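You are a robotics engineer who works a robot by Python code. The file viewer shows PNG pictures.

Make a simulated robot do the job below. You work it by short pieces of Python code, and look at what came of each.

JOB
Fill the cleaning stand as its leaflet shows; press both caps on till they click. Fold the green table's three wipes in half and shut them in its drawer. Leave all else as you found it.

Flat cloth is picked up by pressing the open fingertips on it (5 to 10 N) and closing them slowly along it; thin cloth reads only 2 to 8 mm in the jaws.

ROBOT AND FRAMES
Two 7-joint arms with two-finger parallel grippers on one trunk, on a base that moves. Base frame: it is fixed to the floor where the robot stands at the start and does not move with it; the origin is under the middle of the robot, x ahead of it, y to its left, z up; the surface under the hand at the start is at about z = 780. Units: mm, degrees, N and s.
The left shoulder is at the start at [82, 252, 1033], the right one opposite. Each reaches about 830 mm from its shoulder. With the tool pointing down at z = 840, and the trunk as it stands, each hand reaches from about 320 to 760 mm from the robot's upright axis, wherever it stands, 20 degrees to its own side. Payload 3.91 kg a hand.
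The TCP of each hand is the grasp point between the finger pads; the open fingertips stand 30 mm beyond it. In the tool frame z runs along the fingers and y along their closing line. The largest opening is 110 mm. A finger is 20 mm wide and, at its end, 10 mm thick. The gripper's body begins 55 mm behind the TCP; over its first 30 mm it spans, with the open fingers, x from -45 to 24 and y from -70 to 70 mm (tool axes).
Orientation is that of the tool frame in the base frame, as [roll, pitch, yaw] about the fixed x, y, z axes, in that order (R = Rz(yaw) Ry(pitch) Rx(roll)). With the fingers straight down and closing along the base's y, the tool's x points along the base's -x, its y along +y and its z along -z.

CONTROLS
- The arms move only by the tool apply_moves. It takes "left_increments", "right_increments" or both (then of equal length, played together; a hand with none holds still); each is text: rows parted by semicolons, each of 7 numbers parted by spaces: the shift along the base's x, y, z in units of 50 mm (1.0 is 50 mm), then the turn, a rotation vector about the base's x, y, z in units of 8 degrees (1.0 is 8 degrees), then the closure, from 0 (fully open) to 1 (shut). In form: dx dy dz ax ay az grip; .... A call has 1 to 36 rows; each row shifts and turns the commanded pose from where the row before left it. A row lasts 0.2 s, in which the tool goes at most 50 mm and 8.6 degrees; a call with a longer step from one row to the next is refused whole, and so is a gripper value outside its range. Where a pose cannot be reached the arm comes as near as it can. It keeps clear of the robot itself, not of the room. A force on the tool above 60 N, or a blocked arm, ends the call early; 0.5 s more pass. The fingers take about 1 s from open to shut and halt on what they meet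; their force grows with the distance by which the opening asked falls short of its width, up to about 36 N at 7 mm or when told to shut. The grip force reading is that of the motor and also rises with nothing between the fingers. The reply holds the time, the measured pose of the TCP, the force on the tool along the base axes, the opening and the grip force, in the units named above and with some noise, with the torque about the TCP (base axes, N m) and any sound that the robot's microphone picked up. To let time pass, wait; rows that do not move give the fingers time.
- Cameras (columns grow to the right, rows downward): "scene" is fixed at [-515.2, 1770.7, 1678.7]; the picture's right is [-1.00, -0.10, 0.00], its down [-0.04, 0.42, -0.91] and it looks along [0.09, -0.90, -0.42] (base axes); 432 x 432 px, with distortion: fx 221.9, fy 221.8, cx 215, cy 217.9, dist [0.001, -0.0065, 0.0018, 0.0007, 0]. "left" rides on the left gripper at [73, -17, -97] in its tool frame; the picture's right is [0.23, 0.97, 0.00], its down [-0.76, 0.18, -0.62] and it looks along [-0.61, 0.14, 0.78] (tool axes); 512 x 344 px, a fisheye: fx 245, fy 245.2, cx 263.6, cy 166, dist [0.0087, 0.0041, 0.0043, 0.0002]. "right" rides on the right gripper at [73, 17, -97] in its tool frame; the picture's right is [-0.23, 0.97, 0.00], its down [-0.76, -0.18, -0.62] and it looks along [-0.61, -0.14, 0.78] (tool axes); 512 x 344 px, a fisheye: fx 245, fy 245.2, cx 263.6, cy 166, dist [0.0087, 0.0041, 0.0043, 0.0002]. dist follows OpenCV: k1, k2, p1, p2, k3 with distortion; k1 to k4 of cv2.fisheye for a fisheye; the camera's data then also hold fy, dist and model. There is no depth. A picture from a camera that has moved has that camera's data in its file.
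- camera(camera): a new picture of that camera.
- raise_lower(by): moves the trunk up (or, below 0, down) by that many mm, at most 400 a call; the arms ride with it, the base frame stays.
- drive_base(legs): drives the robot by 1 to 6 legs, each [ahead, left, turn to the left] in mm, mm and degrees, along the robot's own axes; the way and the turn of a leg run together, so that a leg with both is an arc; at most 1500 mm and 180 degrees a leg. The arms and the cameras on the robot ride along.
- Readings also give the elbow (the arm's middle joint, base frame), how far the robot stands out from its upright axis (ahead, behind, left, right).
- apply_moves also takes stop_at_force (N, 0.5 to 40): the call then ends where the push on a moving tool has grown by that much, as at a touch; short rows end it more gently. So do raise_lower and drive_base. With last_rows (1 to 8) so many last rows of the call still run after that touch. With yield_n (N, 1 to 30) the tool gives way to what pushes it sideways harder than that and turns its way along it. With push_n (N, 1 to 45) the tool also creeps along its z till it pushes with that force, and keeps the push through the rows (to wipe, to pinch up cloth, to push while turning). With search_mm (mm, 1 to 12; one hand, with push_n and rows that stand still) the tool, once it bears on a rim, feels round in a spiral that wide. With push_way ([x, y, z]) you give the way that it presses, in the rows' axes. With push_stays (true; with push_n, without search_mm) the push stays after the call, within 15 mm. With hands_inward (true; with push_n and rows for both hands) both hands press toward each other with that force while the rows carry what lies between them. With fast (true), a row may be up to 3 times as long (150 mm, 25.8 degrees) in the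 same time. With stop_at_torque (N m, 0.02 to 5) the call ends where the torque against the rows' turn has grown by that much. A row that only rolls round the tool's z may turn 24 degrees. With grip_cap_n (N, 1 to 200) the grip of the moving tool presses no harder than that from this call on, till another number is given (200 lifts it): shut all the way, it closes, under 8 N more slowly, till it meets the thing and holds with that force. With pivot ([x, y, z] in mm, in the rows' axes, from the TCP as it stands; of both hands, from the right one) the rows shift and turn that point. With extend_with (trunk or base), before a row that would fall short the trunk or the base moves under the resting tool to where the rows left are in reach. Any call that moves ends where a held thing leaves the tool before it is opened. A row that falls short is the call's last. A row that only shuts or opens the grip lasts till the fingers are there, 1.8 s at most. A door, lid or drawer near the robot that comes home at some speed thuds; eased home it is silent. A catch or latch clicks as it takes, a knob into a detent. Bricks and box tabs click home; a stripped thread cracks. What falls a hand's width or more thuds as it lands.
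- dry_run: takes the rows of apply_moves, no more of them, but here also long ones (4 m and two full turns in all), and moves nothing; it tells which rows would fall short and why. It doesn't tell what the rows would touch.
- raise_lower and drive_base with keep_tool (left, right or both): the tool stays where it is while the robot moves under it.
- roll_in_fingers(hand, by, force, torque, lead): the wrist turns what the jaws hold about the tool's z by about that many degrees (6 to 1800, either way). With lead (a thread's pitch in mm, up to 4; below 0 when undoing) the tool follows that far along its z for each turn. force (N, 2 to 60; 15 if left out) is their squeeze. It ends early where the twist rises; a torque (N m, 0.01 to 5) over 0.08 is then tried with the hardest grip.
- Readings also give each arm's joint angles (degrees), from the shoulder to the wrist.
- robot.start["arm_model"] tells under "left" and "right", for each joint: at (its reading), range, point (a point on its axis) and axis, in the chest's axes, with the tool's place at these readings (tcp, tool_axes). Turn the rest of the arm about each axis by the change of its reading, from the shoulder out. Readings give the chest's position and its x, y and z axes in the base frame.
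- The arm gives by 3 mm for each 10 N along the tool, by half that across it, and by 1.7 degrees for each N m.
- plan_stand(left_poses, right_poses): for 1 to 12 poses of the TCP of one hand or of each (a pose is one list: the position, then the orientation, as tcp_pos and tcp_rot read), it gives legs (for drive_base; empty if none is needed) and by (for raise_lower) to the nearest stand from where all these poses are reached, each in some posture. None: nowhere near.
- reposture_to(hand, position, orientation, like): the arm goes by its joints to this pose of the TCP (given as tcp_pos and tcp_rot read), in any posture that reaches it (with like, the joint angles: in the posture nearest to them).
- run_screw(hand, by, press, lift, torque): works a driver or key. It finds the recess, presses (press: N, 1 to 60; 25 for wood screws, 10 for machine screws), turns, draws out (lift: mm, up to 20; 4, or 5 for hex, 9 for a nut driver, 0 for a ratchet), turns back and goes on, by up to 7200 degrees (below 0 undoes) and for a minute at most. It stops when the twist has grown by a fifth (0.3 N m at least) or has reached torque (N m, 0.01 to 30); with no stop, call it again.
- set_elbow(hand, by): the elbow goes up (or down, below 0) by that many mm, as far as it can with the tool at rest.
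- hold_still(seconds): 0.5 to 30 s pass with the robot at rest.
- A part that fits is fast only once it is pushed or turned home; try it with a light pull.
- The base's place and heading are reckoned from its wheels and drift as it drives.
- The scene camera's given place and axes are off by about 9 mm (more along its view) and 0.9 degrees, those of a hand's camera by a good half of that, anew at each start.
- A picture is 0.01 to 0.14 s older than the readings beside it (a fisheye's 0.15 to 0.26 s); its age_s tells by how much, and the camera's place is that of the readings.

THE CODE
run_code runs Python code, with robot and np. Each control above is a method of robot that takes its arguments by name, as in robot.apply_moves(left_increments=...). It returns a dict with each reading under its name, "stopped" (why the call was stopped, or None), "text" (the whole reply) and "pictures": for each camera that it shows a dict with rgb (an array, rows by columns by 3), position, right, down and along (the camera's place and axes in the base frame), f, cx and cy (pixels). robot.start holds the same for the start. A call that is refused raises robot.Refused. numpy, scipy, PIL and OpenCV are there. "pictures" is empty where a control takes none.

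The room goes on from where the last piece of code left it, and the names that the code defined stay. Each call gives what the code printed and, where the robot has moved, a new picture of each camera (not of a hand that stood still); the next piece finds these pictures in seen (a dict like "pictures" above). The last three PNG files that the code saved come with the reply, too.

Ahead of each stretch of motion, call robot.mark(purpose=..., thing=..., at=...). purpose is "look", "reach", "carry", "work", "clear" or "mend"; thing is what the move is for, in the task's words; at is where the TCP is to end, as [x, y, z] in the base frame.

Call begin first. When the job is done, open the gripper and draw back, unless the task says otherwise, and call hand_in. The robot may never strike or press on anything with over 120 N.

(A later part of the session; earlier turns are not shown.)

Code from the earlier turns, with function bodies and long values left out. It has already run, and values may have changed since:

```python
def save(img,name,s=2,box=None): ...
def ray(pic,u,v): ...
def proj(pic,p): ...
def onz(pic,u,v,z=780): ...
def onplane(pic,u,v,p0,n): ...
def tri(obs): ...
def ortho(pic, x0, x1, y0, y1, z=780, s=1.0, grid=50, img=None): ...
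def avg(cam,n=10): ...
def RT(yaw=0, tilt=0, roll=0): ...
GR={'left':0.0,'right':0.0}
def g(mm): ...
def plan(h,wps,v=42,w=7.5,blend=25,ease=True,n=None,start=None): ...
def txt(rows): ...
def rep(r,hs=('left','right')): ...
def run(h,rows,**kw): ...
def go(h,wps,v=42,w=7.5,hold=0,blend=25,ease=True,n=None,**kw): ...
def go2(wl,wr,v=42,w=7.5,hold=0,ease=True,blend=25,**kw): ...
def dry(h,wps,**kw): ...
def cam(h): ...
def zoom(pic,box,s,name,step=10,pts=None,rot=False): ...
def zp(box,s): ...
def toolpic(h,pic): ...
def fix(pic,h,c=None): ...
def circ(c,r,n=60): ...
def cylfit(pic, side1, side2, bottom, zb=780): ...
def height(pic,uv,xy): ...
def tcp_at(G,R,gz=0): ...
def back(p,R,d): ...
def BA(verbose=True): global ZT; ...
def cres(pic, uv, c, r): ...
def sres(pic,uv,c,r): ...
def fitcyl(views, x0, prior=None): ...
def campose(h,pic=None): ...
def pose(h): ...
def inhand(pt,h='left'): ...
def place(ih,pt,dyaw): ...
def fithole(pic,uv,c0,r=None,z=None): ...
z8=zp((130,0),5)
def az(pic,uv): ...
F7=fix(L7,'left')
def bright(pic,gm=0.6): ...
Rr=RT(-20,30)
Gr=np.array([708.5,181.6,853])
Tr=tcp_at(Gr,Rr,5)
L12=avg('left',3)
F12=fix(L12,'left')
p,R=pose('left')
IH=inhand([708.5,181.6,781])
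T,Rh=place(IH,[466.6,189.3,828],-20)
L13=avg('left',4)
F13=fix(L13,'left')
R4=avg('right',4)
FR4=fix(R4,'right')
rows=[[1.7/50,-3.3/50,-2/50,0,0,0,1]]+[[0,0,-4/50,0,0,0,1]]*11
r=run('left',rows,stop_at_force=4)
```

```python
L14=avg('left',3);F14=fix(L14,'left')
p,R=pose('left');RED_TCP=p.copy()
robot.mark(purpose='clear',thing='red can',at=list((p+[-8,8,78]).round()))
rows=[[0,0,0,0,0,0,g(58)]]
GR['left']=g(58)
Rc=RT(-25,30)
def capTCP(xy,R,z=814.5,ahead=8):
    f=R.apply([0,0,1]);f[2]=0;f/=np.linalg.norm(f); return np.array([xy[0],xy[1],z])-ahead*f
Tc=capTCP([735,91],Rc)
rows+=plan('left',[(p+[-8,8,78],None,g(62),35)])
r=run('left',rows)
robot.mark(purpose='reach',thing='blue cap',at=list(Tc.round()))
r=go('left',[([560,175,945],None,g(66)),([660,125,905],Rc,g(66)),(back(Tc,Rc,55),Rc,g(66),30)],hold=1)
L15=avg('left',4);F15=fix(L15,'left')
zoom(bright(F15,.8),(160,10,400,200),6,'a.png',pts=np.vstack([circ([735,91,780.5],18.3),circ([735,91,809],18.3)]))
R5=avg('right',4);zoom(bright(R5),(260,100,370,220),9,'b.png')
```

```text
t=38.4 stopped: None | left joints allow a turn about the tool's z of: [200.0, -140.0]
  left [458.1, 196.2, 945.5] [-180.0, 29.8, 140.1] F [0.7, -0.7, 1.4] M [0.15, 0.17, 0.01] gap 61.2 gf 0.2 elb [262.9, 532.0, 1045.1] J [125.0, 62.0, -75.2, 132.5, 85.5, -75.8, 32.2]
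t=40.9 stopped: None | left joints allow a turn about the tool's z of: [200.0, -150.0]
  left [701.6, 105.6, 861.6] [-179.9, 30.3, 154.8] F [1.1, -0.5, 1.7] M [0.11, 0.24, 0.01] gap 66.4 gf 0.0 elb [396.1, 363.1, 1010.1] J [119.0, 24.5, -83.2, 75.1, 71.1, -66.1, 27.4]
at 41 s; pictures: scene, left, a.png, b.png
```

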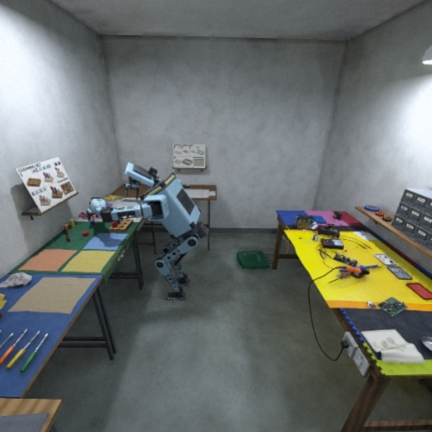

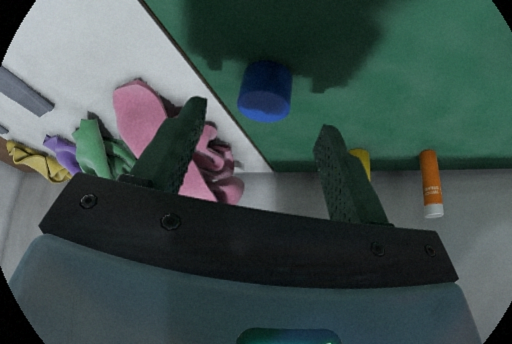

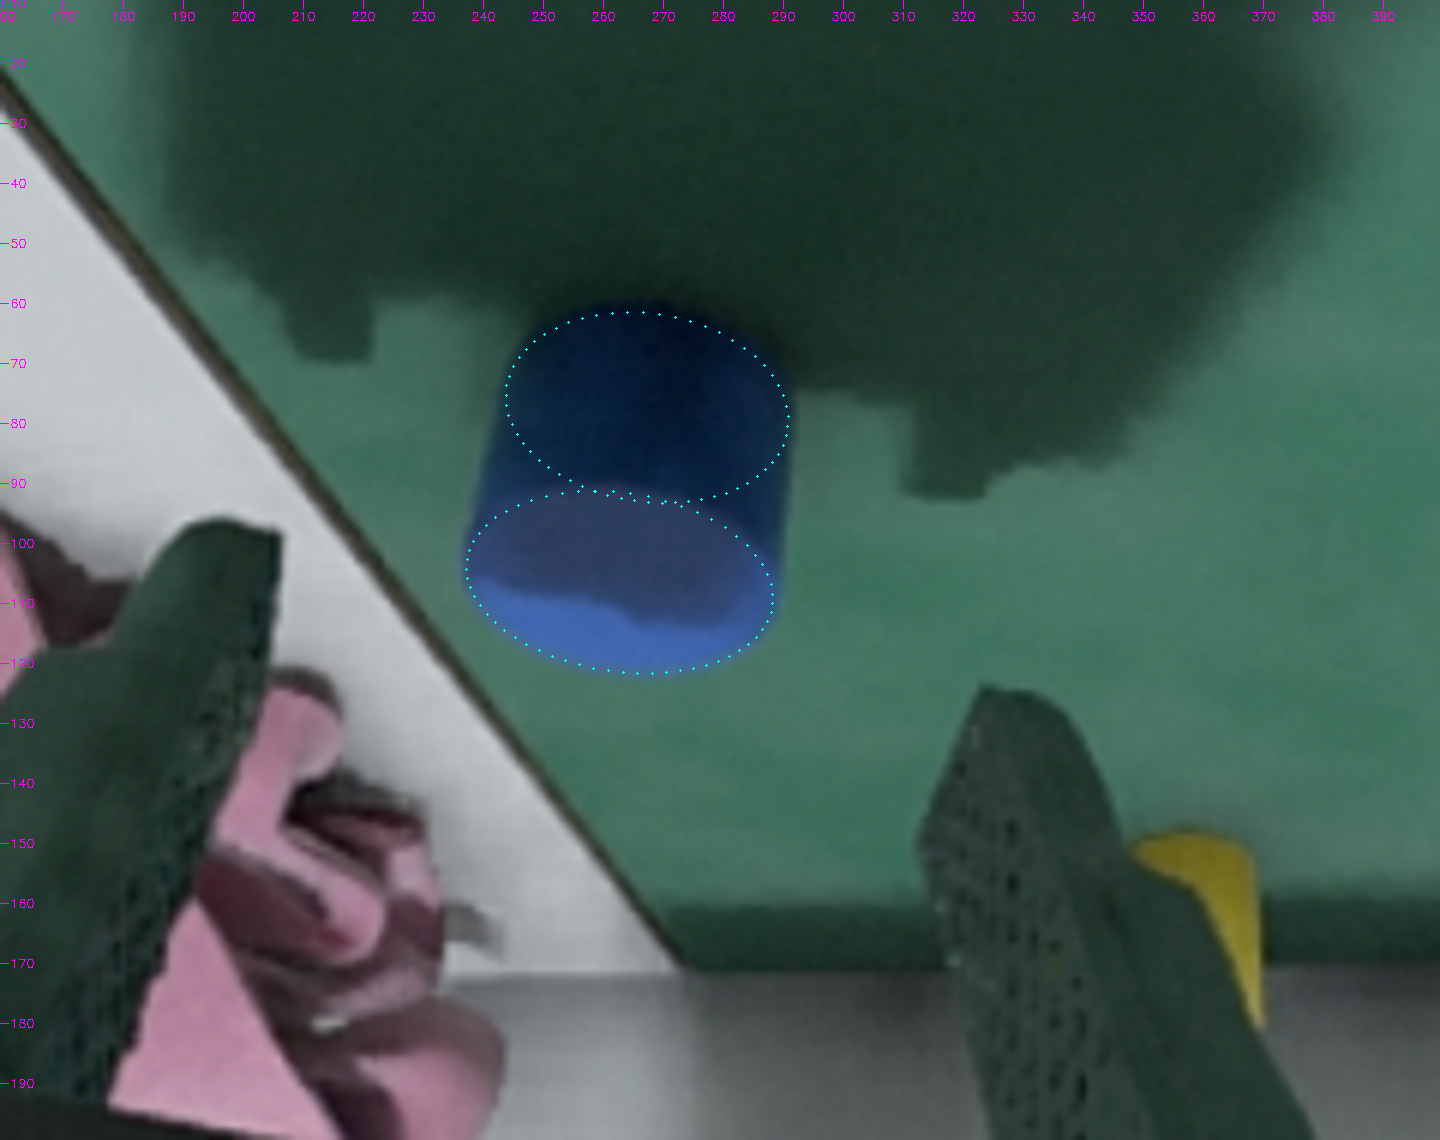

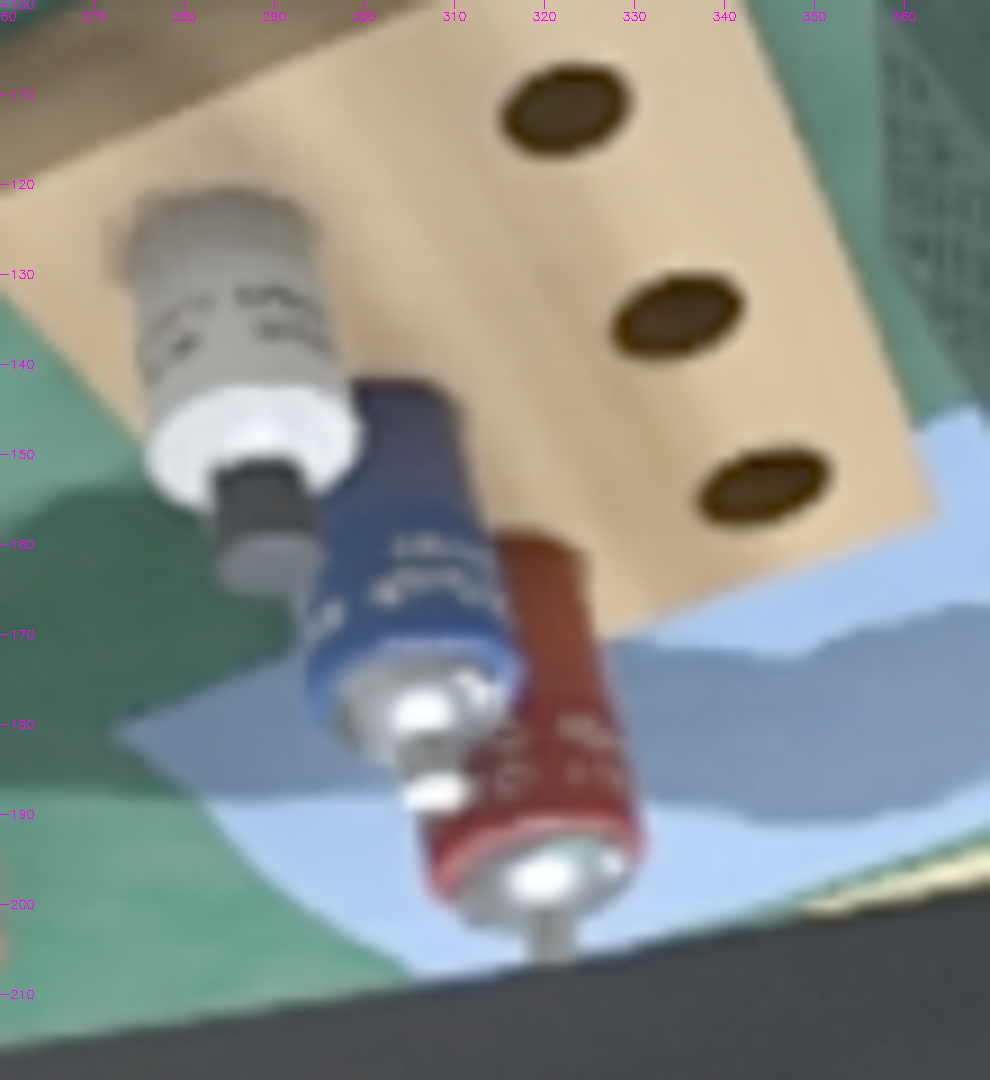

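```python
Tc=capTCP([735,91.3],Rc,815)
rows=plan('left',[(Tc,Rc,g(56))],v=25)+[[0,0,0,0,0,0,g(56)],[0,0,0,0,0,0,1]]
r=run('left',rows,grip_cap_n=24)
L16=avg('left',3);F16=fix(L16,'left')
assert 33<r['left_finger_gap']<41
p,R=pose('left')
IH=inhand([735,91.3,780.5]);print(IH[0])
T,Rh=place(IH,[469.3,124.5,903],-15)
robot.mark(purpose='carry',thing='blue cap',at=list((T-[0,0,30]).round()))
r=go('left',[(p+[-15,3,55],None,1,35),([590,118,948],Rh,1),(T+[15,0,14],Rh,1),(T,Rh,1,20)],hold=2)
L17=avg('left',4);F17=fix(L17,'left');R6=avg('right',4);FR6=fix(R6,'right')
zoom(bright(F17),(130,0,420,220),5,'a.png',pts=np.vstack([circ([469.3,124.5,903],19),circ([469.3,124.5,931.5],19),circ([469.3,124.5,874],19),circ([469.3,124.5,817],19)]))
zoom(bright(FR6),(260,120,370,220),9,'b.png',pts=np.vstack([circ([467.6,119.6,874],19),circ([467.6,119.6,903],19)]))
```

```text
t=43.2 stopped: None | left joints allow a turn about the tool's z of: [190.0, -190.0]
  left [727.2, 94.3, 815.4] [-179.9, 30.1, 155.3] F [1.2, -0.4, 1.7] M [0.1, 0.25, 0.0] gap 37.2 gf 21.2 elb [403.1, 332.0, 990.9] J [115.8, 18.9, -85.2, 64.3, 70.7, -60.6, 23.6]
[10.58434278  0.26984524 34.32639708]
t=45.7 stopped: None | left joints allow a turn about the tool's z of: [210.0, -130.0]
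  left [462.5, 129.6, 937.7] [-179.9, 30.1, 140.3] F [0.9, -0.4, 1.7] M [0.13, 0.2, -0.01] gap 37.2 gf 21.2 elb [318.9, 486.9, 1048.9] J [126.1, 49.7, -78.5, 130.9, 79.6, -76.6, 43.2]
at 46 s; pictures: scene, left, a.png, b.png
```

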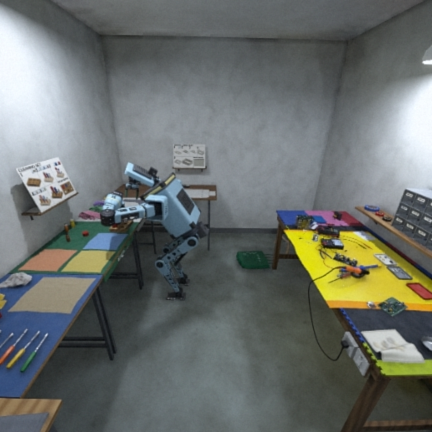

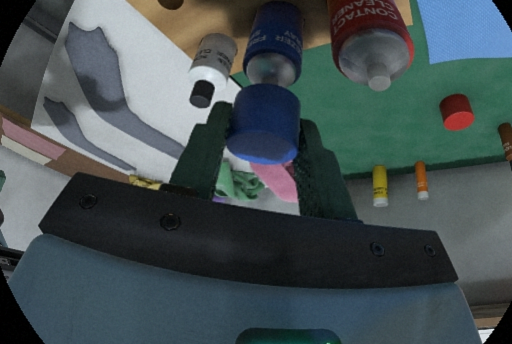

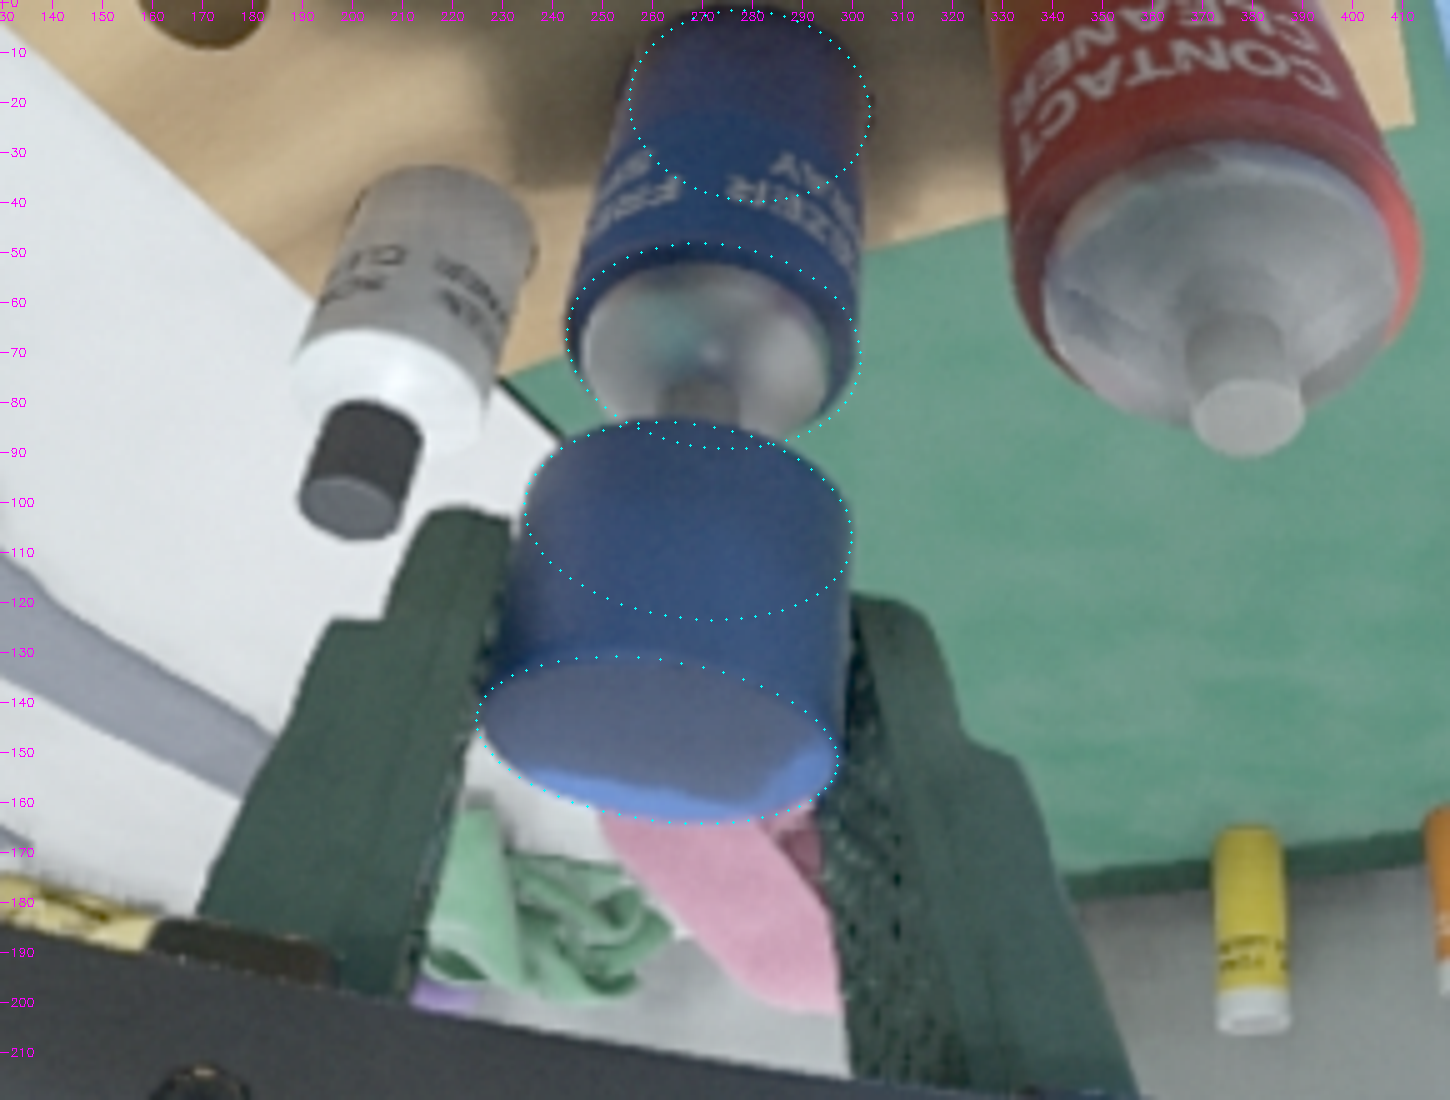

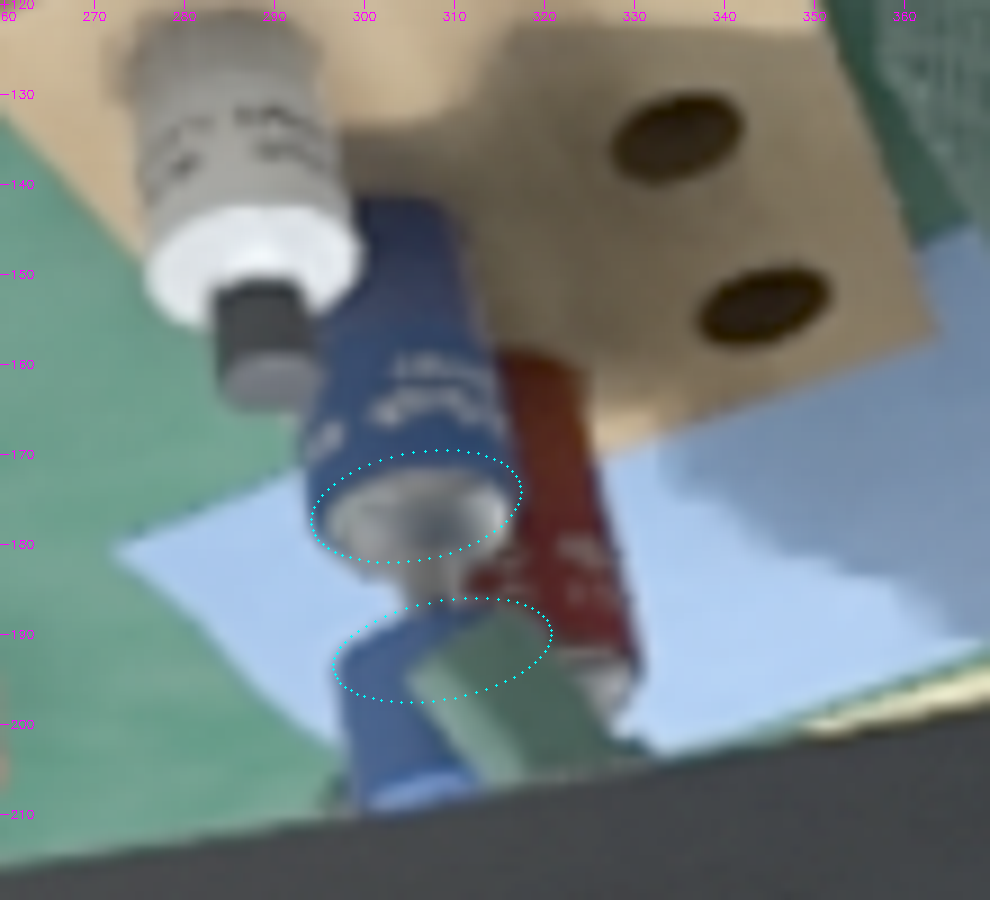

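```python
p,R=pose('left')
robot.mark(purpose='work',thing='blue cap',at=list((p+[0.8,-0.4,-30]).round()))
rows=[[0.8/50,-0.4/50,-3/50,0,0,0,1]]+[[0,0,-4/50,0,0,0,1]]*4+[[0,0,-2/50,0,0,0,1]]*8
r=run('left',rows,stop_at_force=6)
L18=avg('left',4);F18=fix(L18,'left')
zoom(bright(F18),(200,30,340,180),7,'a.png',pts=np.vstack([circ([469.3,124.5,874],19)]))
zoom(bright(avg('right',4)),(260,120,370,220),9,'b.png')
```

```text
t=48.6 stopped: stopped in row 12 (left hand): the force on the tool changed by as much as was asked; the commanded pose now lies on the row's line, as far along as the tool got | left joints allow a turn about the tool's z of: [220.0, -130.0] stopped in row 12 (left hand): the force on the tool changed by as much as was asked; the commanded pose now lies on the row's line, as far along as the tool got
  left [463.4, 129.1, 911.6] [-179.9, 30.1, 140.2] F [0.6, -0.2, 2.4] M [0.13, 0.16, 0.0] gap 37.2 gf 21.3 elb [318.0, 488.0, 1035.1] J [122.8, 49.9, -80.1, 131.6, 75.2, -74.9, 43.6]
at 49 s; pictures: scene, left, a.png, b.png
```

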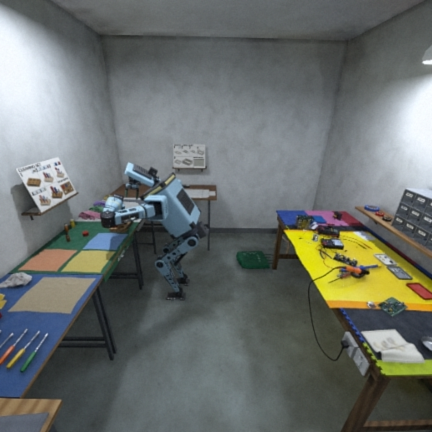

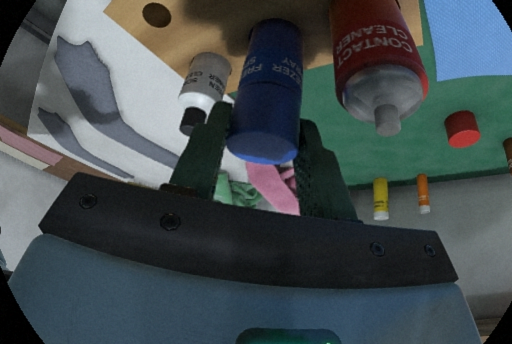

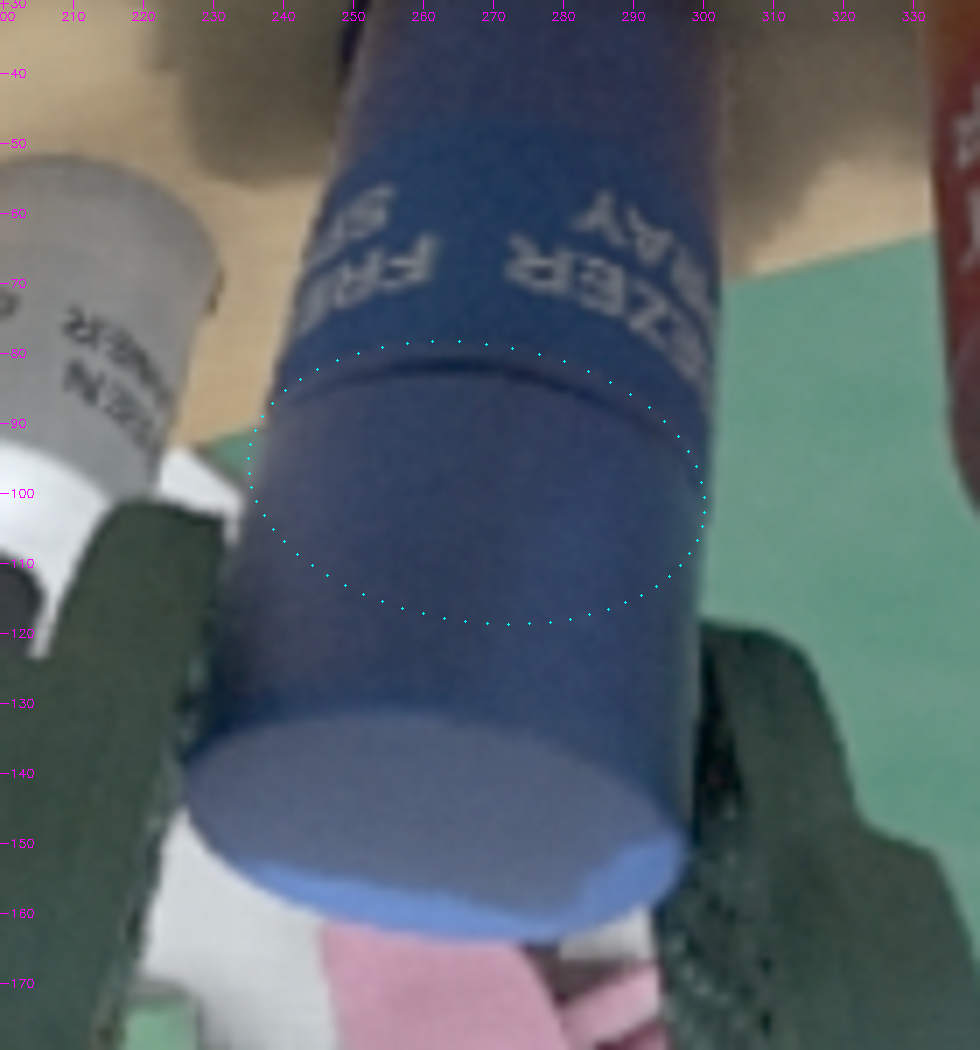

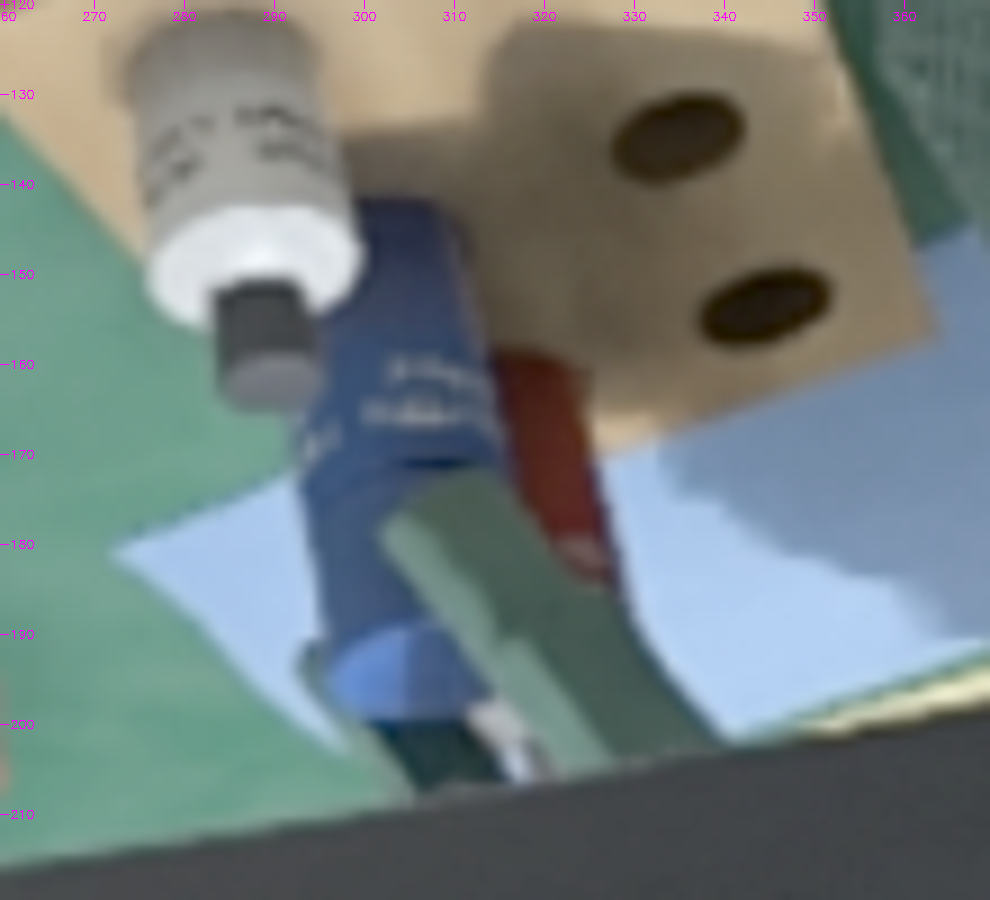

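```python
rows=[[0,0,-1.5/50,0,0,0,1]]*9
r=run('left',rows,stop_at_force=30)
print(r['text'])
L19=avg('left',4);F19=fix(L19,'left')
zoom(bright(F19),(200,30,340,180),7,'a.png')
```

```text
t=50.5 stopped: None | left joints allow a turn about the tool's z of: [220.0, -130.0] heard: snap
  left [463.4, 129.4, 909.9] [179.8, 31.1, 140.1] F [0.2, 0.7, 27.2] M [0.17, 0.13, 0.03] gap 37.2 gf 21.4 elb [317.1, 489.1, 1032.0] J [122.0, 50.3, -80.0, 132.1, 73.7, -74.3, 43.8]
clock: 50.5
left_tcp_pos: [463.4, 129.4, 909.9]
left_tcp_rot: [179.8, 31.1, 140.1]
left_contact_force: [0.2, 0.7, 27.2]
left_moment: [0.17, 0.13, 0.03]
left_finger_gap: 37.2
left_grasp_force: 21.4
left_joint angles: [122.0, 50.3, -80.0, 132.1, 73.7, -74.3, 43.8]
left_elbow: [317.1, 489.1, 1032.0]
right_tcp_pos: [423.3, -120.3, 1000.9]
right_tcp_rot: [179.8, 18.1, -105.3]
right_contact_force: [-0.3, 0.1, 0.2]
right_moment: [-0.02, -0.04, 0.0]
right_finger_gap: 110.0
right_grasp_force: 0.1
right_joint angles: [127.5, 42.1, -65.9, 121.1, -75.4, 93.0, -172.5]
right_elbow: [345.0, -455.0, 1063.1]
left joints allow a turn about the tool's z of: [220.0, -130.0]
trunk travel left (down, up): [-295.0, 219.0]
robot x, y, heading: [0.2, -2.4, 0.2]
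stands out: [500.0, 320.0, 560.0, 530.0]
chest position: [63.7, -0.0, 1045.3]
chest axes: [[0.831, 0.0001, -0.5563], [0.0, 1.0, 0.0001], [0.5563, -0.0001, 0.831]]
heard: snap
at 51 s; pictures: scene, a.png
```

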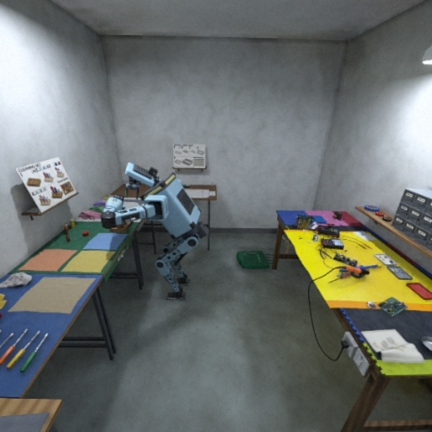

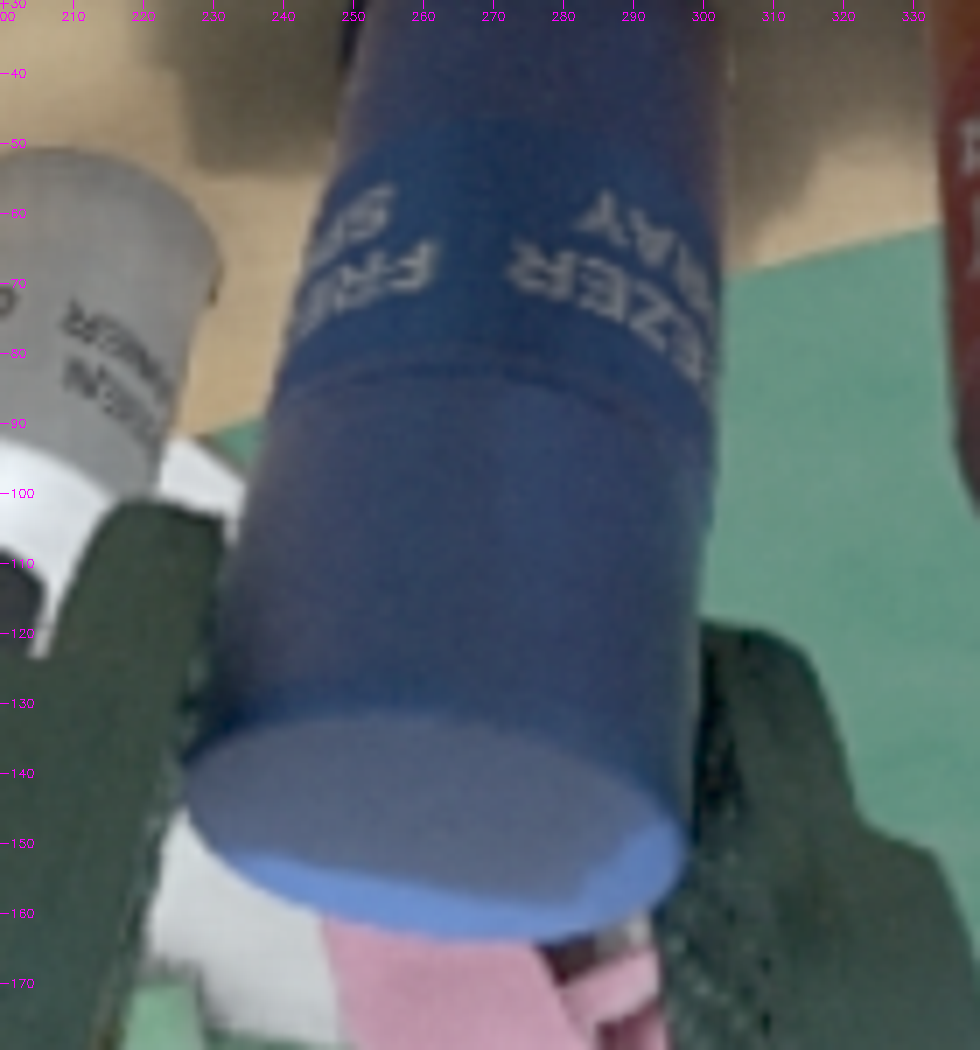

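```python
rows=[[0,0,8/50,0,0,0,1],[0,0,8.5/50,0,0,0,1],[0,0,0,0,0,0,1],[0,0,0,0,0,0,1]]
r=run('left',rows)
L20=avg('left',4);F20=fix(L20,'left')
save(np.hstack([bright(L19)['rgb'][0:180,190:350],bright(L20)['rgb'][0:180,190:350]]),'a.png',4.5)
```

```text
t=51.4 stopped: None | left joints allow a turn about the tool's z of: [220.0, -130.0]
  left [463.1, 129.1, 914.0] [-179.9, 30.0, 140.2] F [0.8, -0.3, 0.6] M [0.12, 0.19, -0.01] gap 37.2 gf 20.7 elb [318.9, 487.1, 1034.1] J [122.7, 49.8, -79.5, 131.6, 75.6, -75.4, 43.5]
at 51 s; pictures: scene, left, a.png
```

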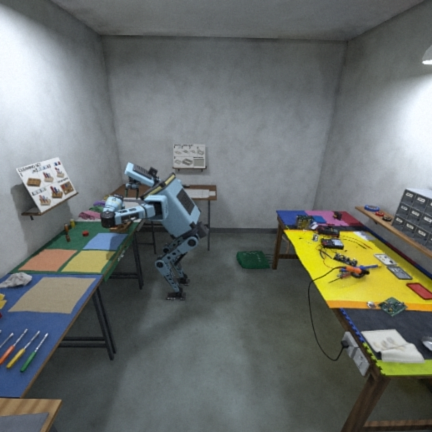

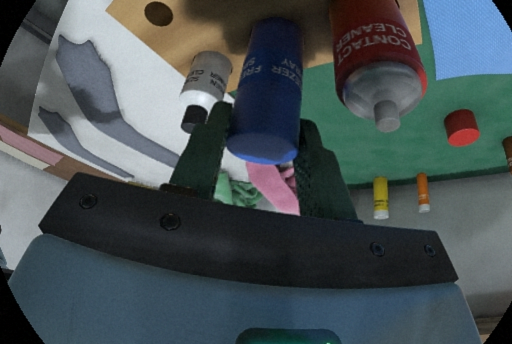

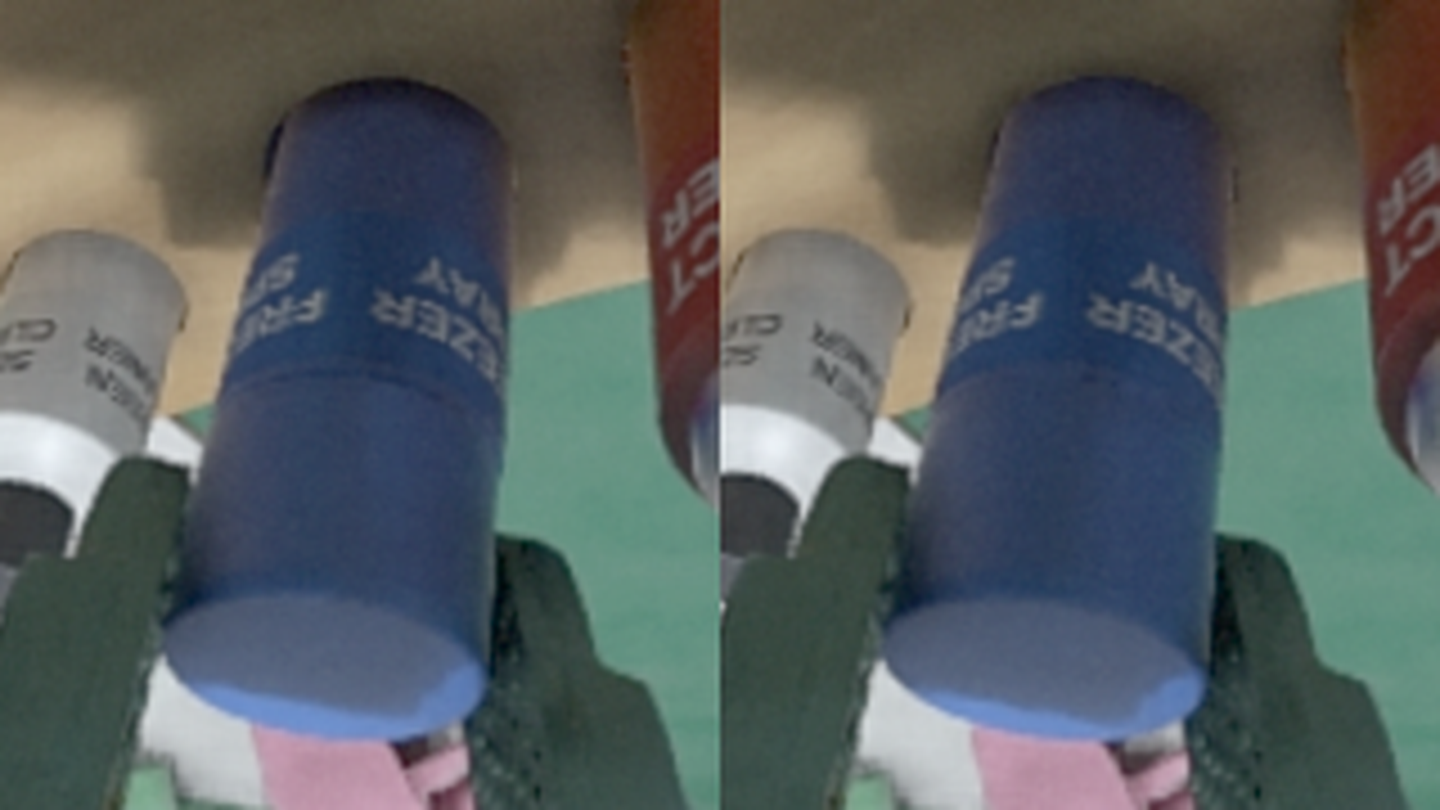

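```python
print('red can',tri([(F17,*z8(1248,419)),(F18,386.8,127.6)]),onz(F17,*z8(1248,419),905))
print('red cap',onz(F17,459,120,809),onz(F7,*z8(1323,628),809))
p,R=pose('left')
robot.mark(purpose='clear',thing='blue cap',at=list((p+[0,0,45]).round()))
rows=[[0,0,-3.5/50,0,0,0,1],[0,0,0,0,0,0,g(54)],[0,0,20/50,0,0,0,g(56)],[0,0,25/50,0,0,0,g(60)]]
r=run('left',rows)
Rc=RT(-15,30);Tc=capTCP([668,293],Rc)
robot.mark(purpose='reach',thing='red cap',at=list(Tc.round()))
r=go('left',[([560,250,955],Rc,g(72)),(back(Tc,Rc,55),Rc,g(72),36)],hold=1)
L21=avg('left',4);F21=fix(L21,'left')
zoom(bright(F21,.8),(160,10,460,200),4.8,'a.png',pts=np.vstack([circ([668,293,780.5],22.6),circ([668,293,809],22.6)]))
```

```text
red can (array([465.4, 187.9, 904.8]), array([0.2, 0.2])) [465.12322681 188.03637191 905.        ]
red cap [663.59289634 294.98304244 809.        ] [665.97670314 294.6682205  809.        ]
t=53.0 stopped: None | left joints allow a turn about the tool's z of: [210.0, -130.0]
  left [463.3, 129.8, 956.0] [-179.8, 30.1, 140.2] F [0.9, -0.3, 1.7] M [0.11, 0.2, -0.01] gap 60.0 gf 0.1 elb [321.0, 483.9, 1053.0] J [126.7, 49.0, -75.5, 129.8, 82.1, -79.0, 42.4]
t=55.2 stopped: None | left joints allow a turn about the tool's z of: [200.0, -140.0]
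  left [633.9, 302.4, 862.2] [-179.8, 29.8, 165.1] F [1.3, -0.5, 2.0] M [0.1, 0.29, 0.01] gap 73.2 gf 0.0 elb [294.0, 509.0, 1012.9] J [117.4, 55.5, -82.3, 97.5, 72.7, -66.3, 29.4]
at 55 s; pictures: scene, left, a.png
```

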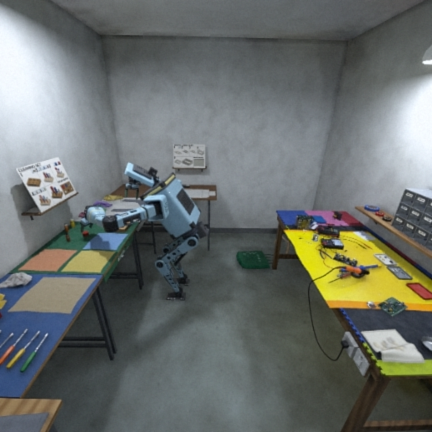

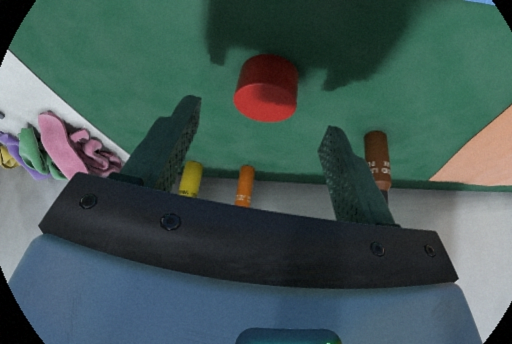

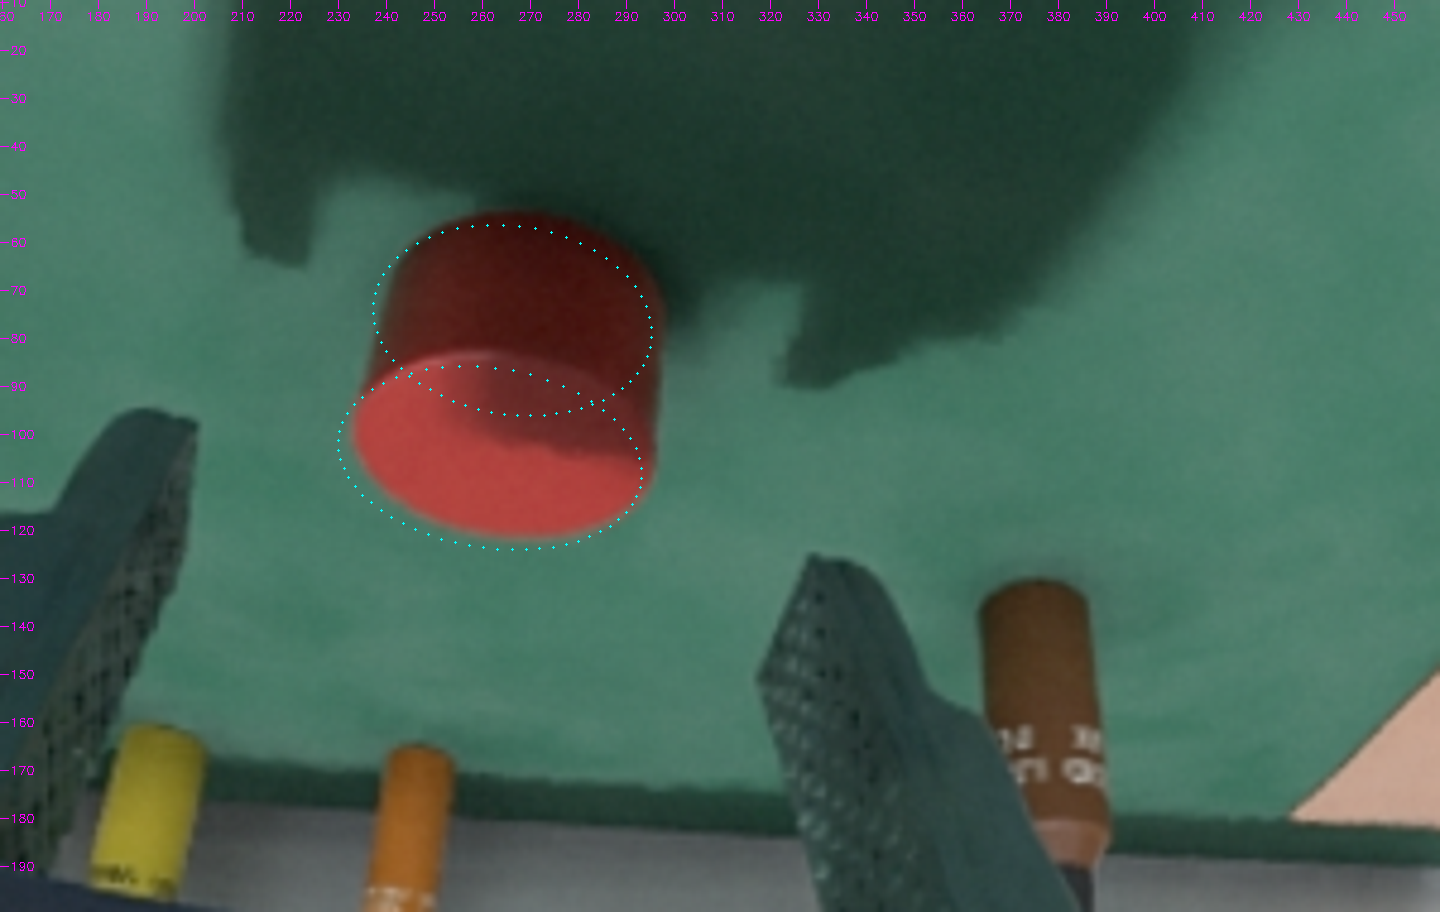

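```python
zz=zp((160,10),4.8)
x=fitcyl([(F21,[zz(378,340),zz(664,340),zz(655,460)],[zz(*p) for p in [(420,238),(470,215),(520,210),(590,222),(640,255)]],[zz(*p) for p in [(352,430),(375,380),(420,356),(480,349),(400,500),(470,533),(530,539),(600,528),(645,495)]])],[666,295,22.6,780.5,809],lambda x:[(x[3]-780.5)*2])
Tc=capTCP(x[:2],Rc,815)
rows=plan('left',[(Tc,Rc,g(62))],v=25)+[[0,0,0,0,0,0,g(62)],[0,0,0,0,0,0,1]]
r=run('left',rows,grip_cap_n=24)
L22=avg('left',3);F22=fix(L22,'left')
assert 40<r['left_finger_gap']<48
p,R=pose('left')
IH=inhand([x[0],x[1],780.5]);print(IH[0])
T,Rh=place(IH,[465.6,188,912],-25)
robot.mark(purpose='carry',thing='red cap',at=list((T-[0,0,30]).round()))
r=go('left',[(p+[-15,0,55],None,1,35),([550,250,958],Rh,1),(T+[12,10,14],Rh,1),(T,Rh,1,20)],hold=2)
L23=avg('left',4);F23=fix(L23,'left');R7=avg('right',4);FR7=fix(R7,'right')
zoom(bright(F23),(130,0,420,220),5,'a.png',pts=np.vstack([circ([465.6,188,912],22.6),circ([465.6,188,940.5],22.6),circ([465.6,188,883],22.6),circ([465.6,188,817],22.6)]))
zoom(bright(FR7),(260,120,370,220),9,'b.png',pts=np.vstack([circ([464.6,185,883],22.6),circ([464.6,185,912],22.6)]))
```

```text
[664.34 295.49  22.3  780.5  808.9 ] rms 0.45
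t=57.7 stopped: None | left joints allow a turn about the tool's z of: [200.0, -150.0]
  left [655.6, 297.2, 814.4] [180.0, 30.2, 164.9] F [1.3, -0.2, 1.8] M [0.06, 0.28, 0.0] gap 41.2 gf 19.4 elb [307.9, 493.9, 992.0] J [112.6, 51.6, -83.1, 91.5, 69.2, -61.0, 28.2]
[ 9.73149421  0.43347337 33.69202689]
t=60.7 stopped: None | left joints allow a turn about the tool's z of: [200.0, -140.0]
  left [458.0, 193.0, 946.1] [179.9, 30.0, 139.6] F [0.7, -0.3, 1.5] M [0.12, 0.18, 0.0] gap 43.6 gf 22.6 elb [263.9, 530.9, 1049.0] J [126.2, 61.8, -76.6, 132.5, 85.6, -75.0, 32.2]
at 61 s; pictures: scene, left, a.png, b.png
```

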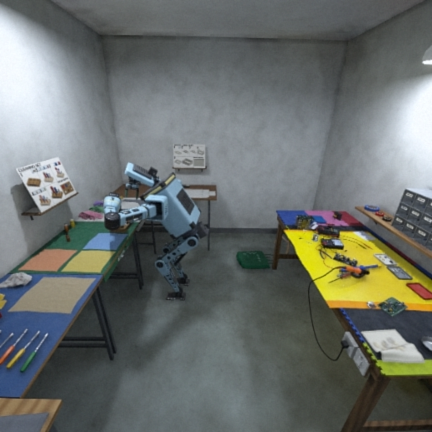

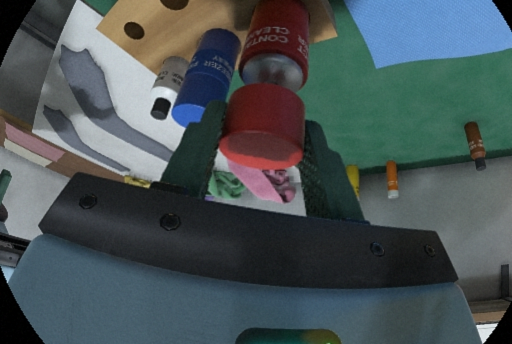

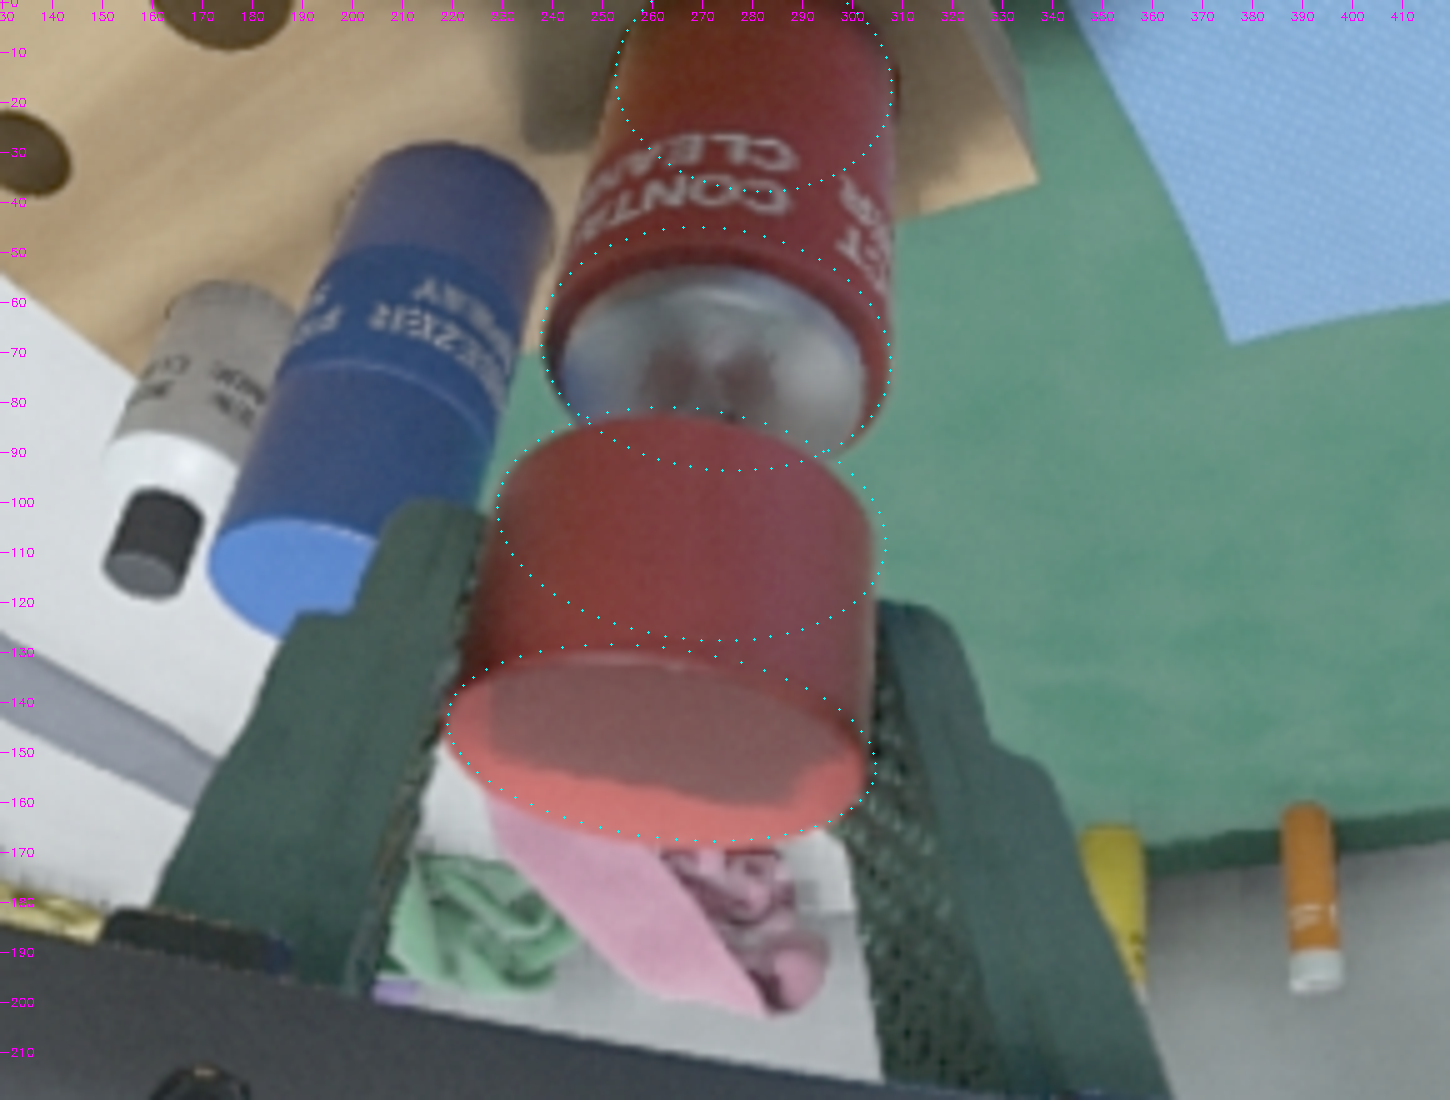

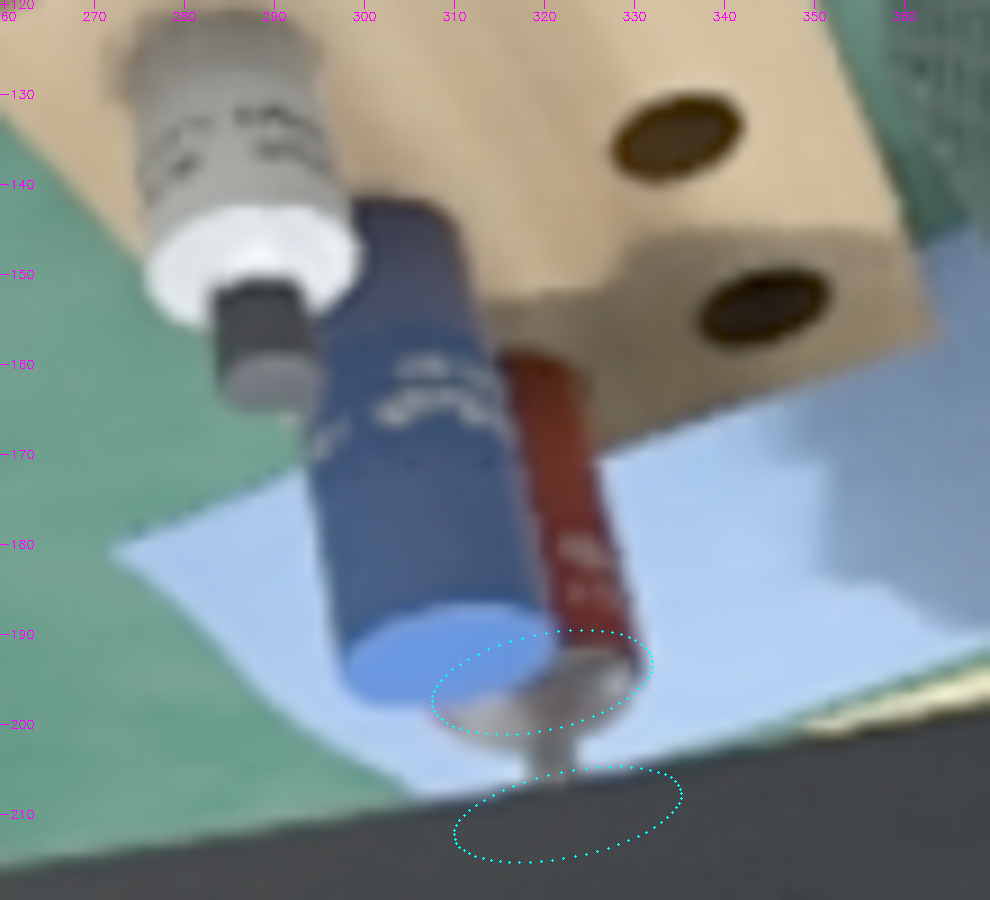

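```python
p,R=pose('left')
robot.mark(purpose='work',thing='red cap',at=list((p+[0.4,0.8,-28]).round()))
rows=[[0.4/50,0.8/50,-3/50,0,0,0,1]]+[[0,0,-4/50,0,0,0,1]]*4+[[0,0,-2/50,0,0,0,1]]*8
r=run('left',rows,stop_at_force=6)
L24=avg('left',4);F24=fix(L24,'left')
zoom(bright(F24),(200,30,340,180),7,'a.png')
```

```text
t=63.5 stopped: stopped in row 11 (left hand): the force on the tool changed by as much as was asked; the commanded pose now lies on the row's line, as far along as the tool got | left joints allow a turn about the tool's z of: [200.0, -140.0] stopped in row 11 (left hand): the force on the tool changed by as much as was asked; the commanded pose now lies on the row's line, as far along as the tool got
  left [458.9, 193.7, 920.5] [179.8, 30.2, 139.6] F [0.7, -0.3, 2.5] M [0.13, 0.2, 0.0] gap 43.6 gf 22.8 elb [261.1, 533.9, 1037.0] J [122.7, 62.5, -78.0, 133.5, 81.2, -72.5, 32.4]
at 63 s; pictures: scene, left, a.png
```

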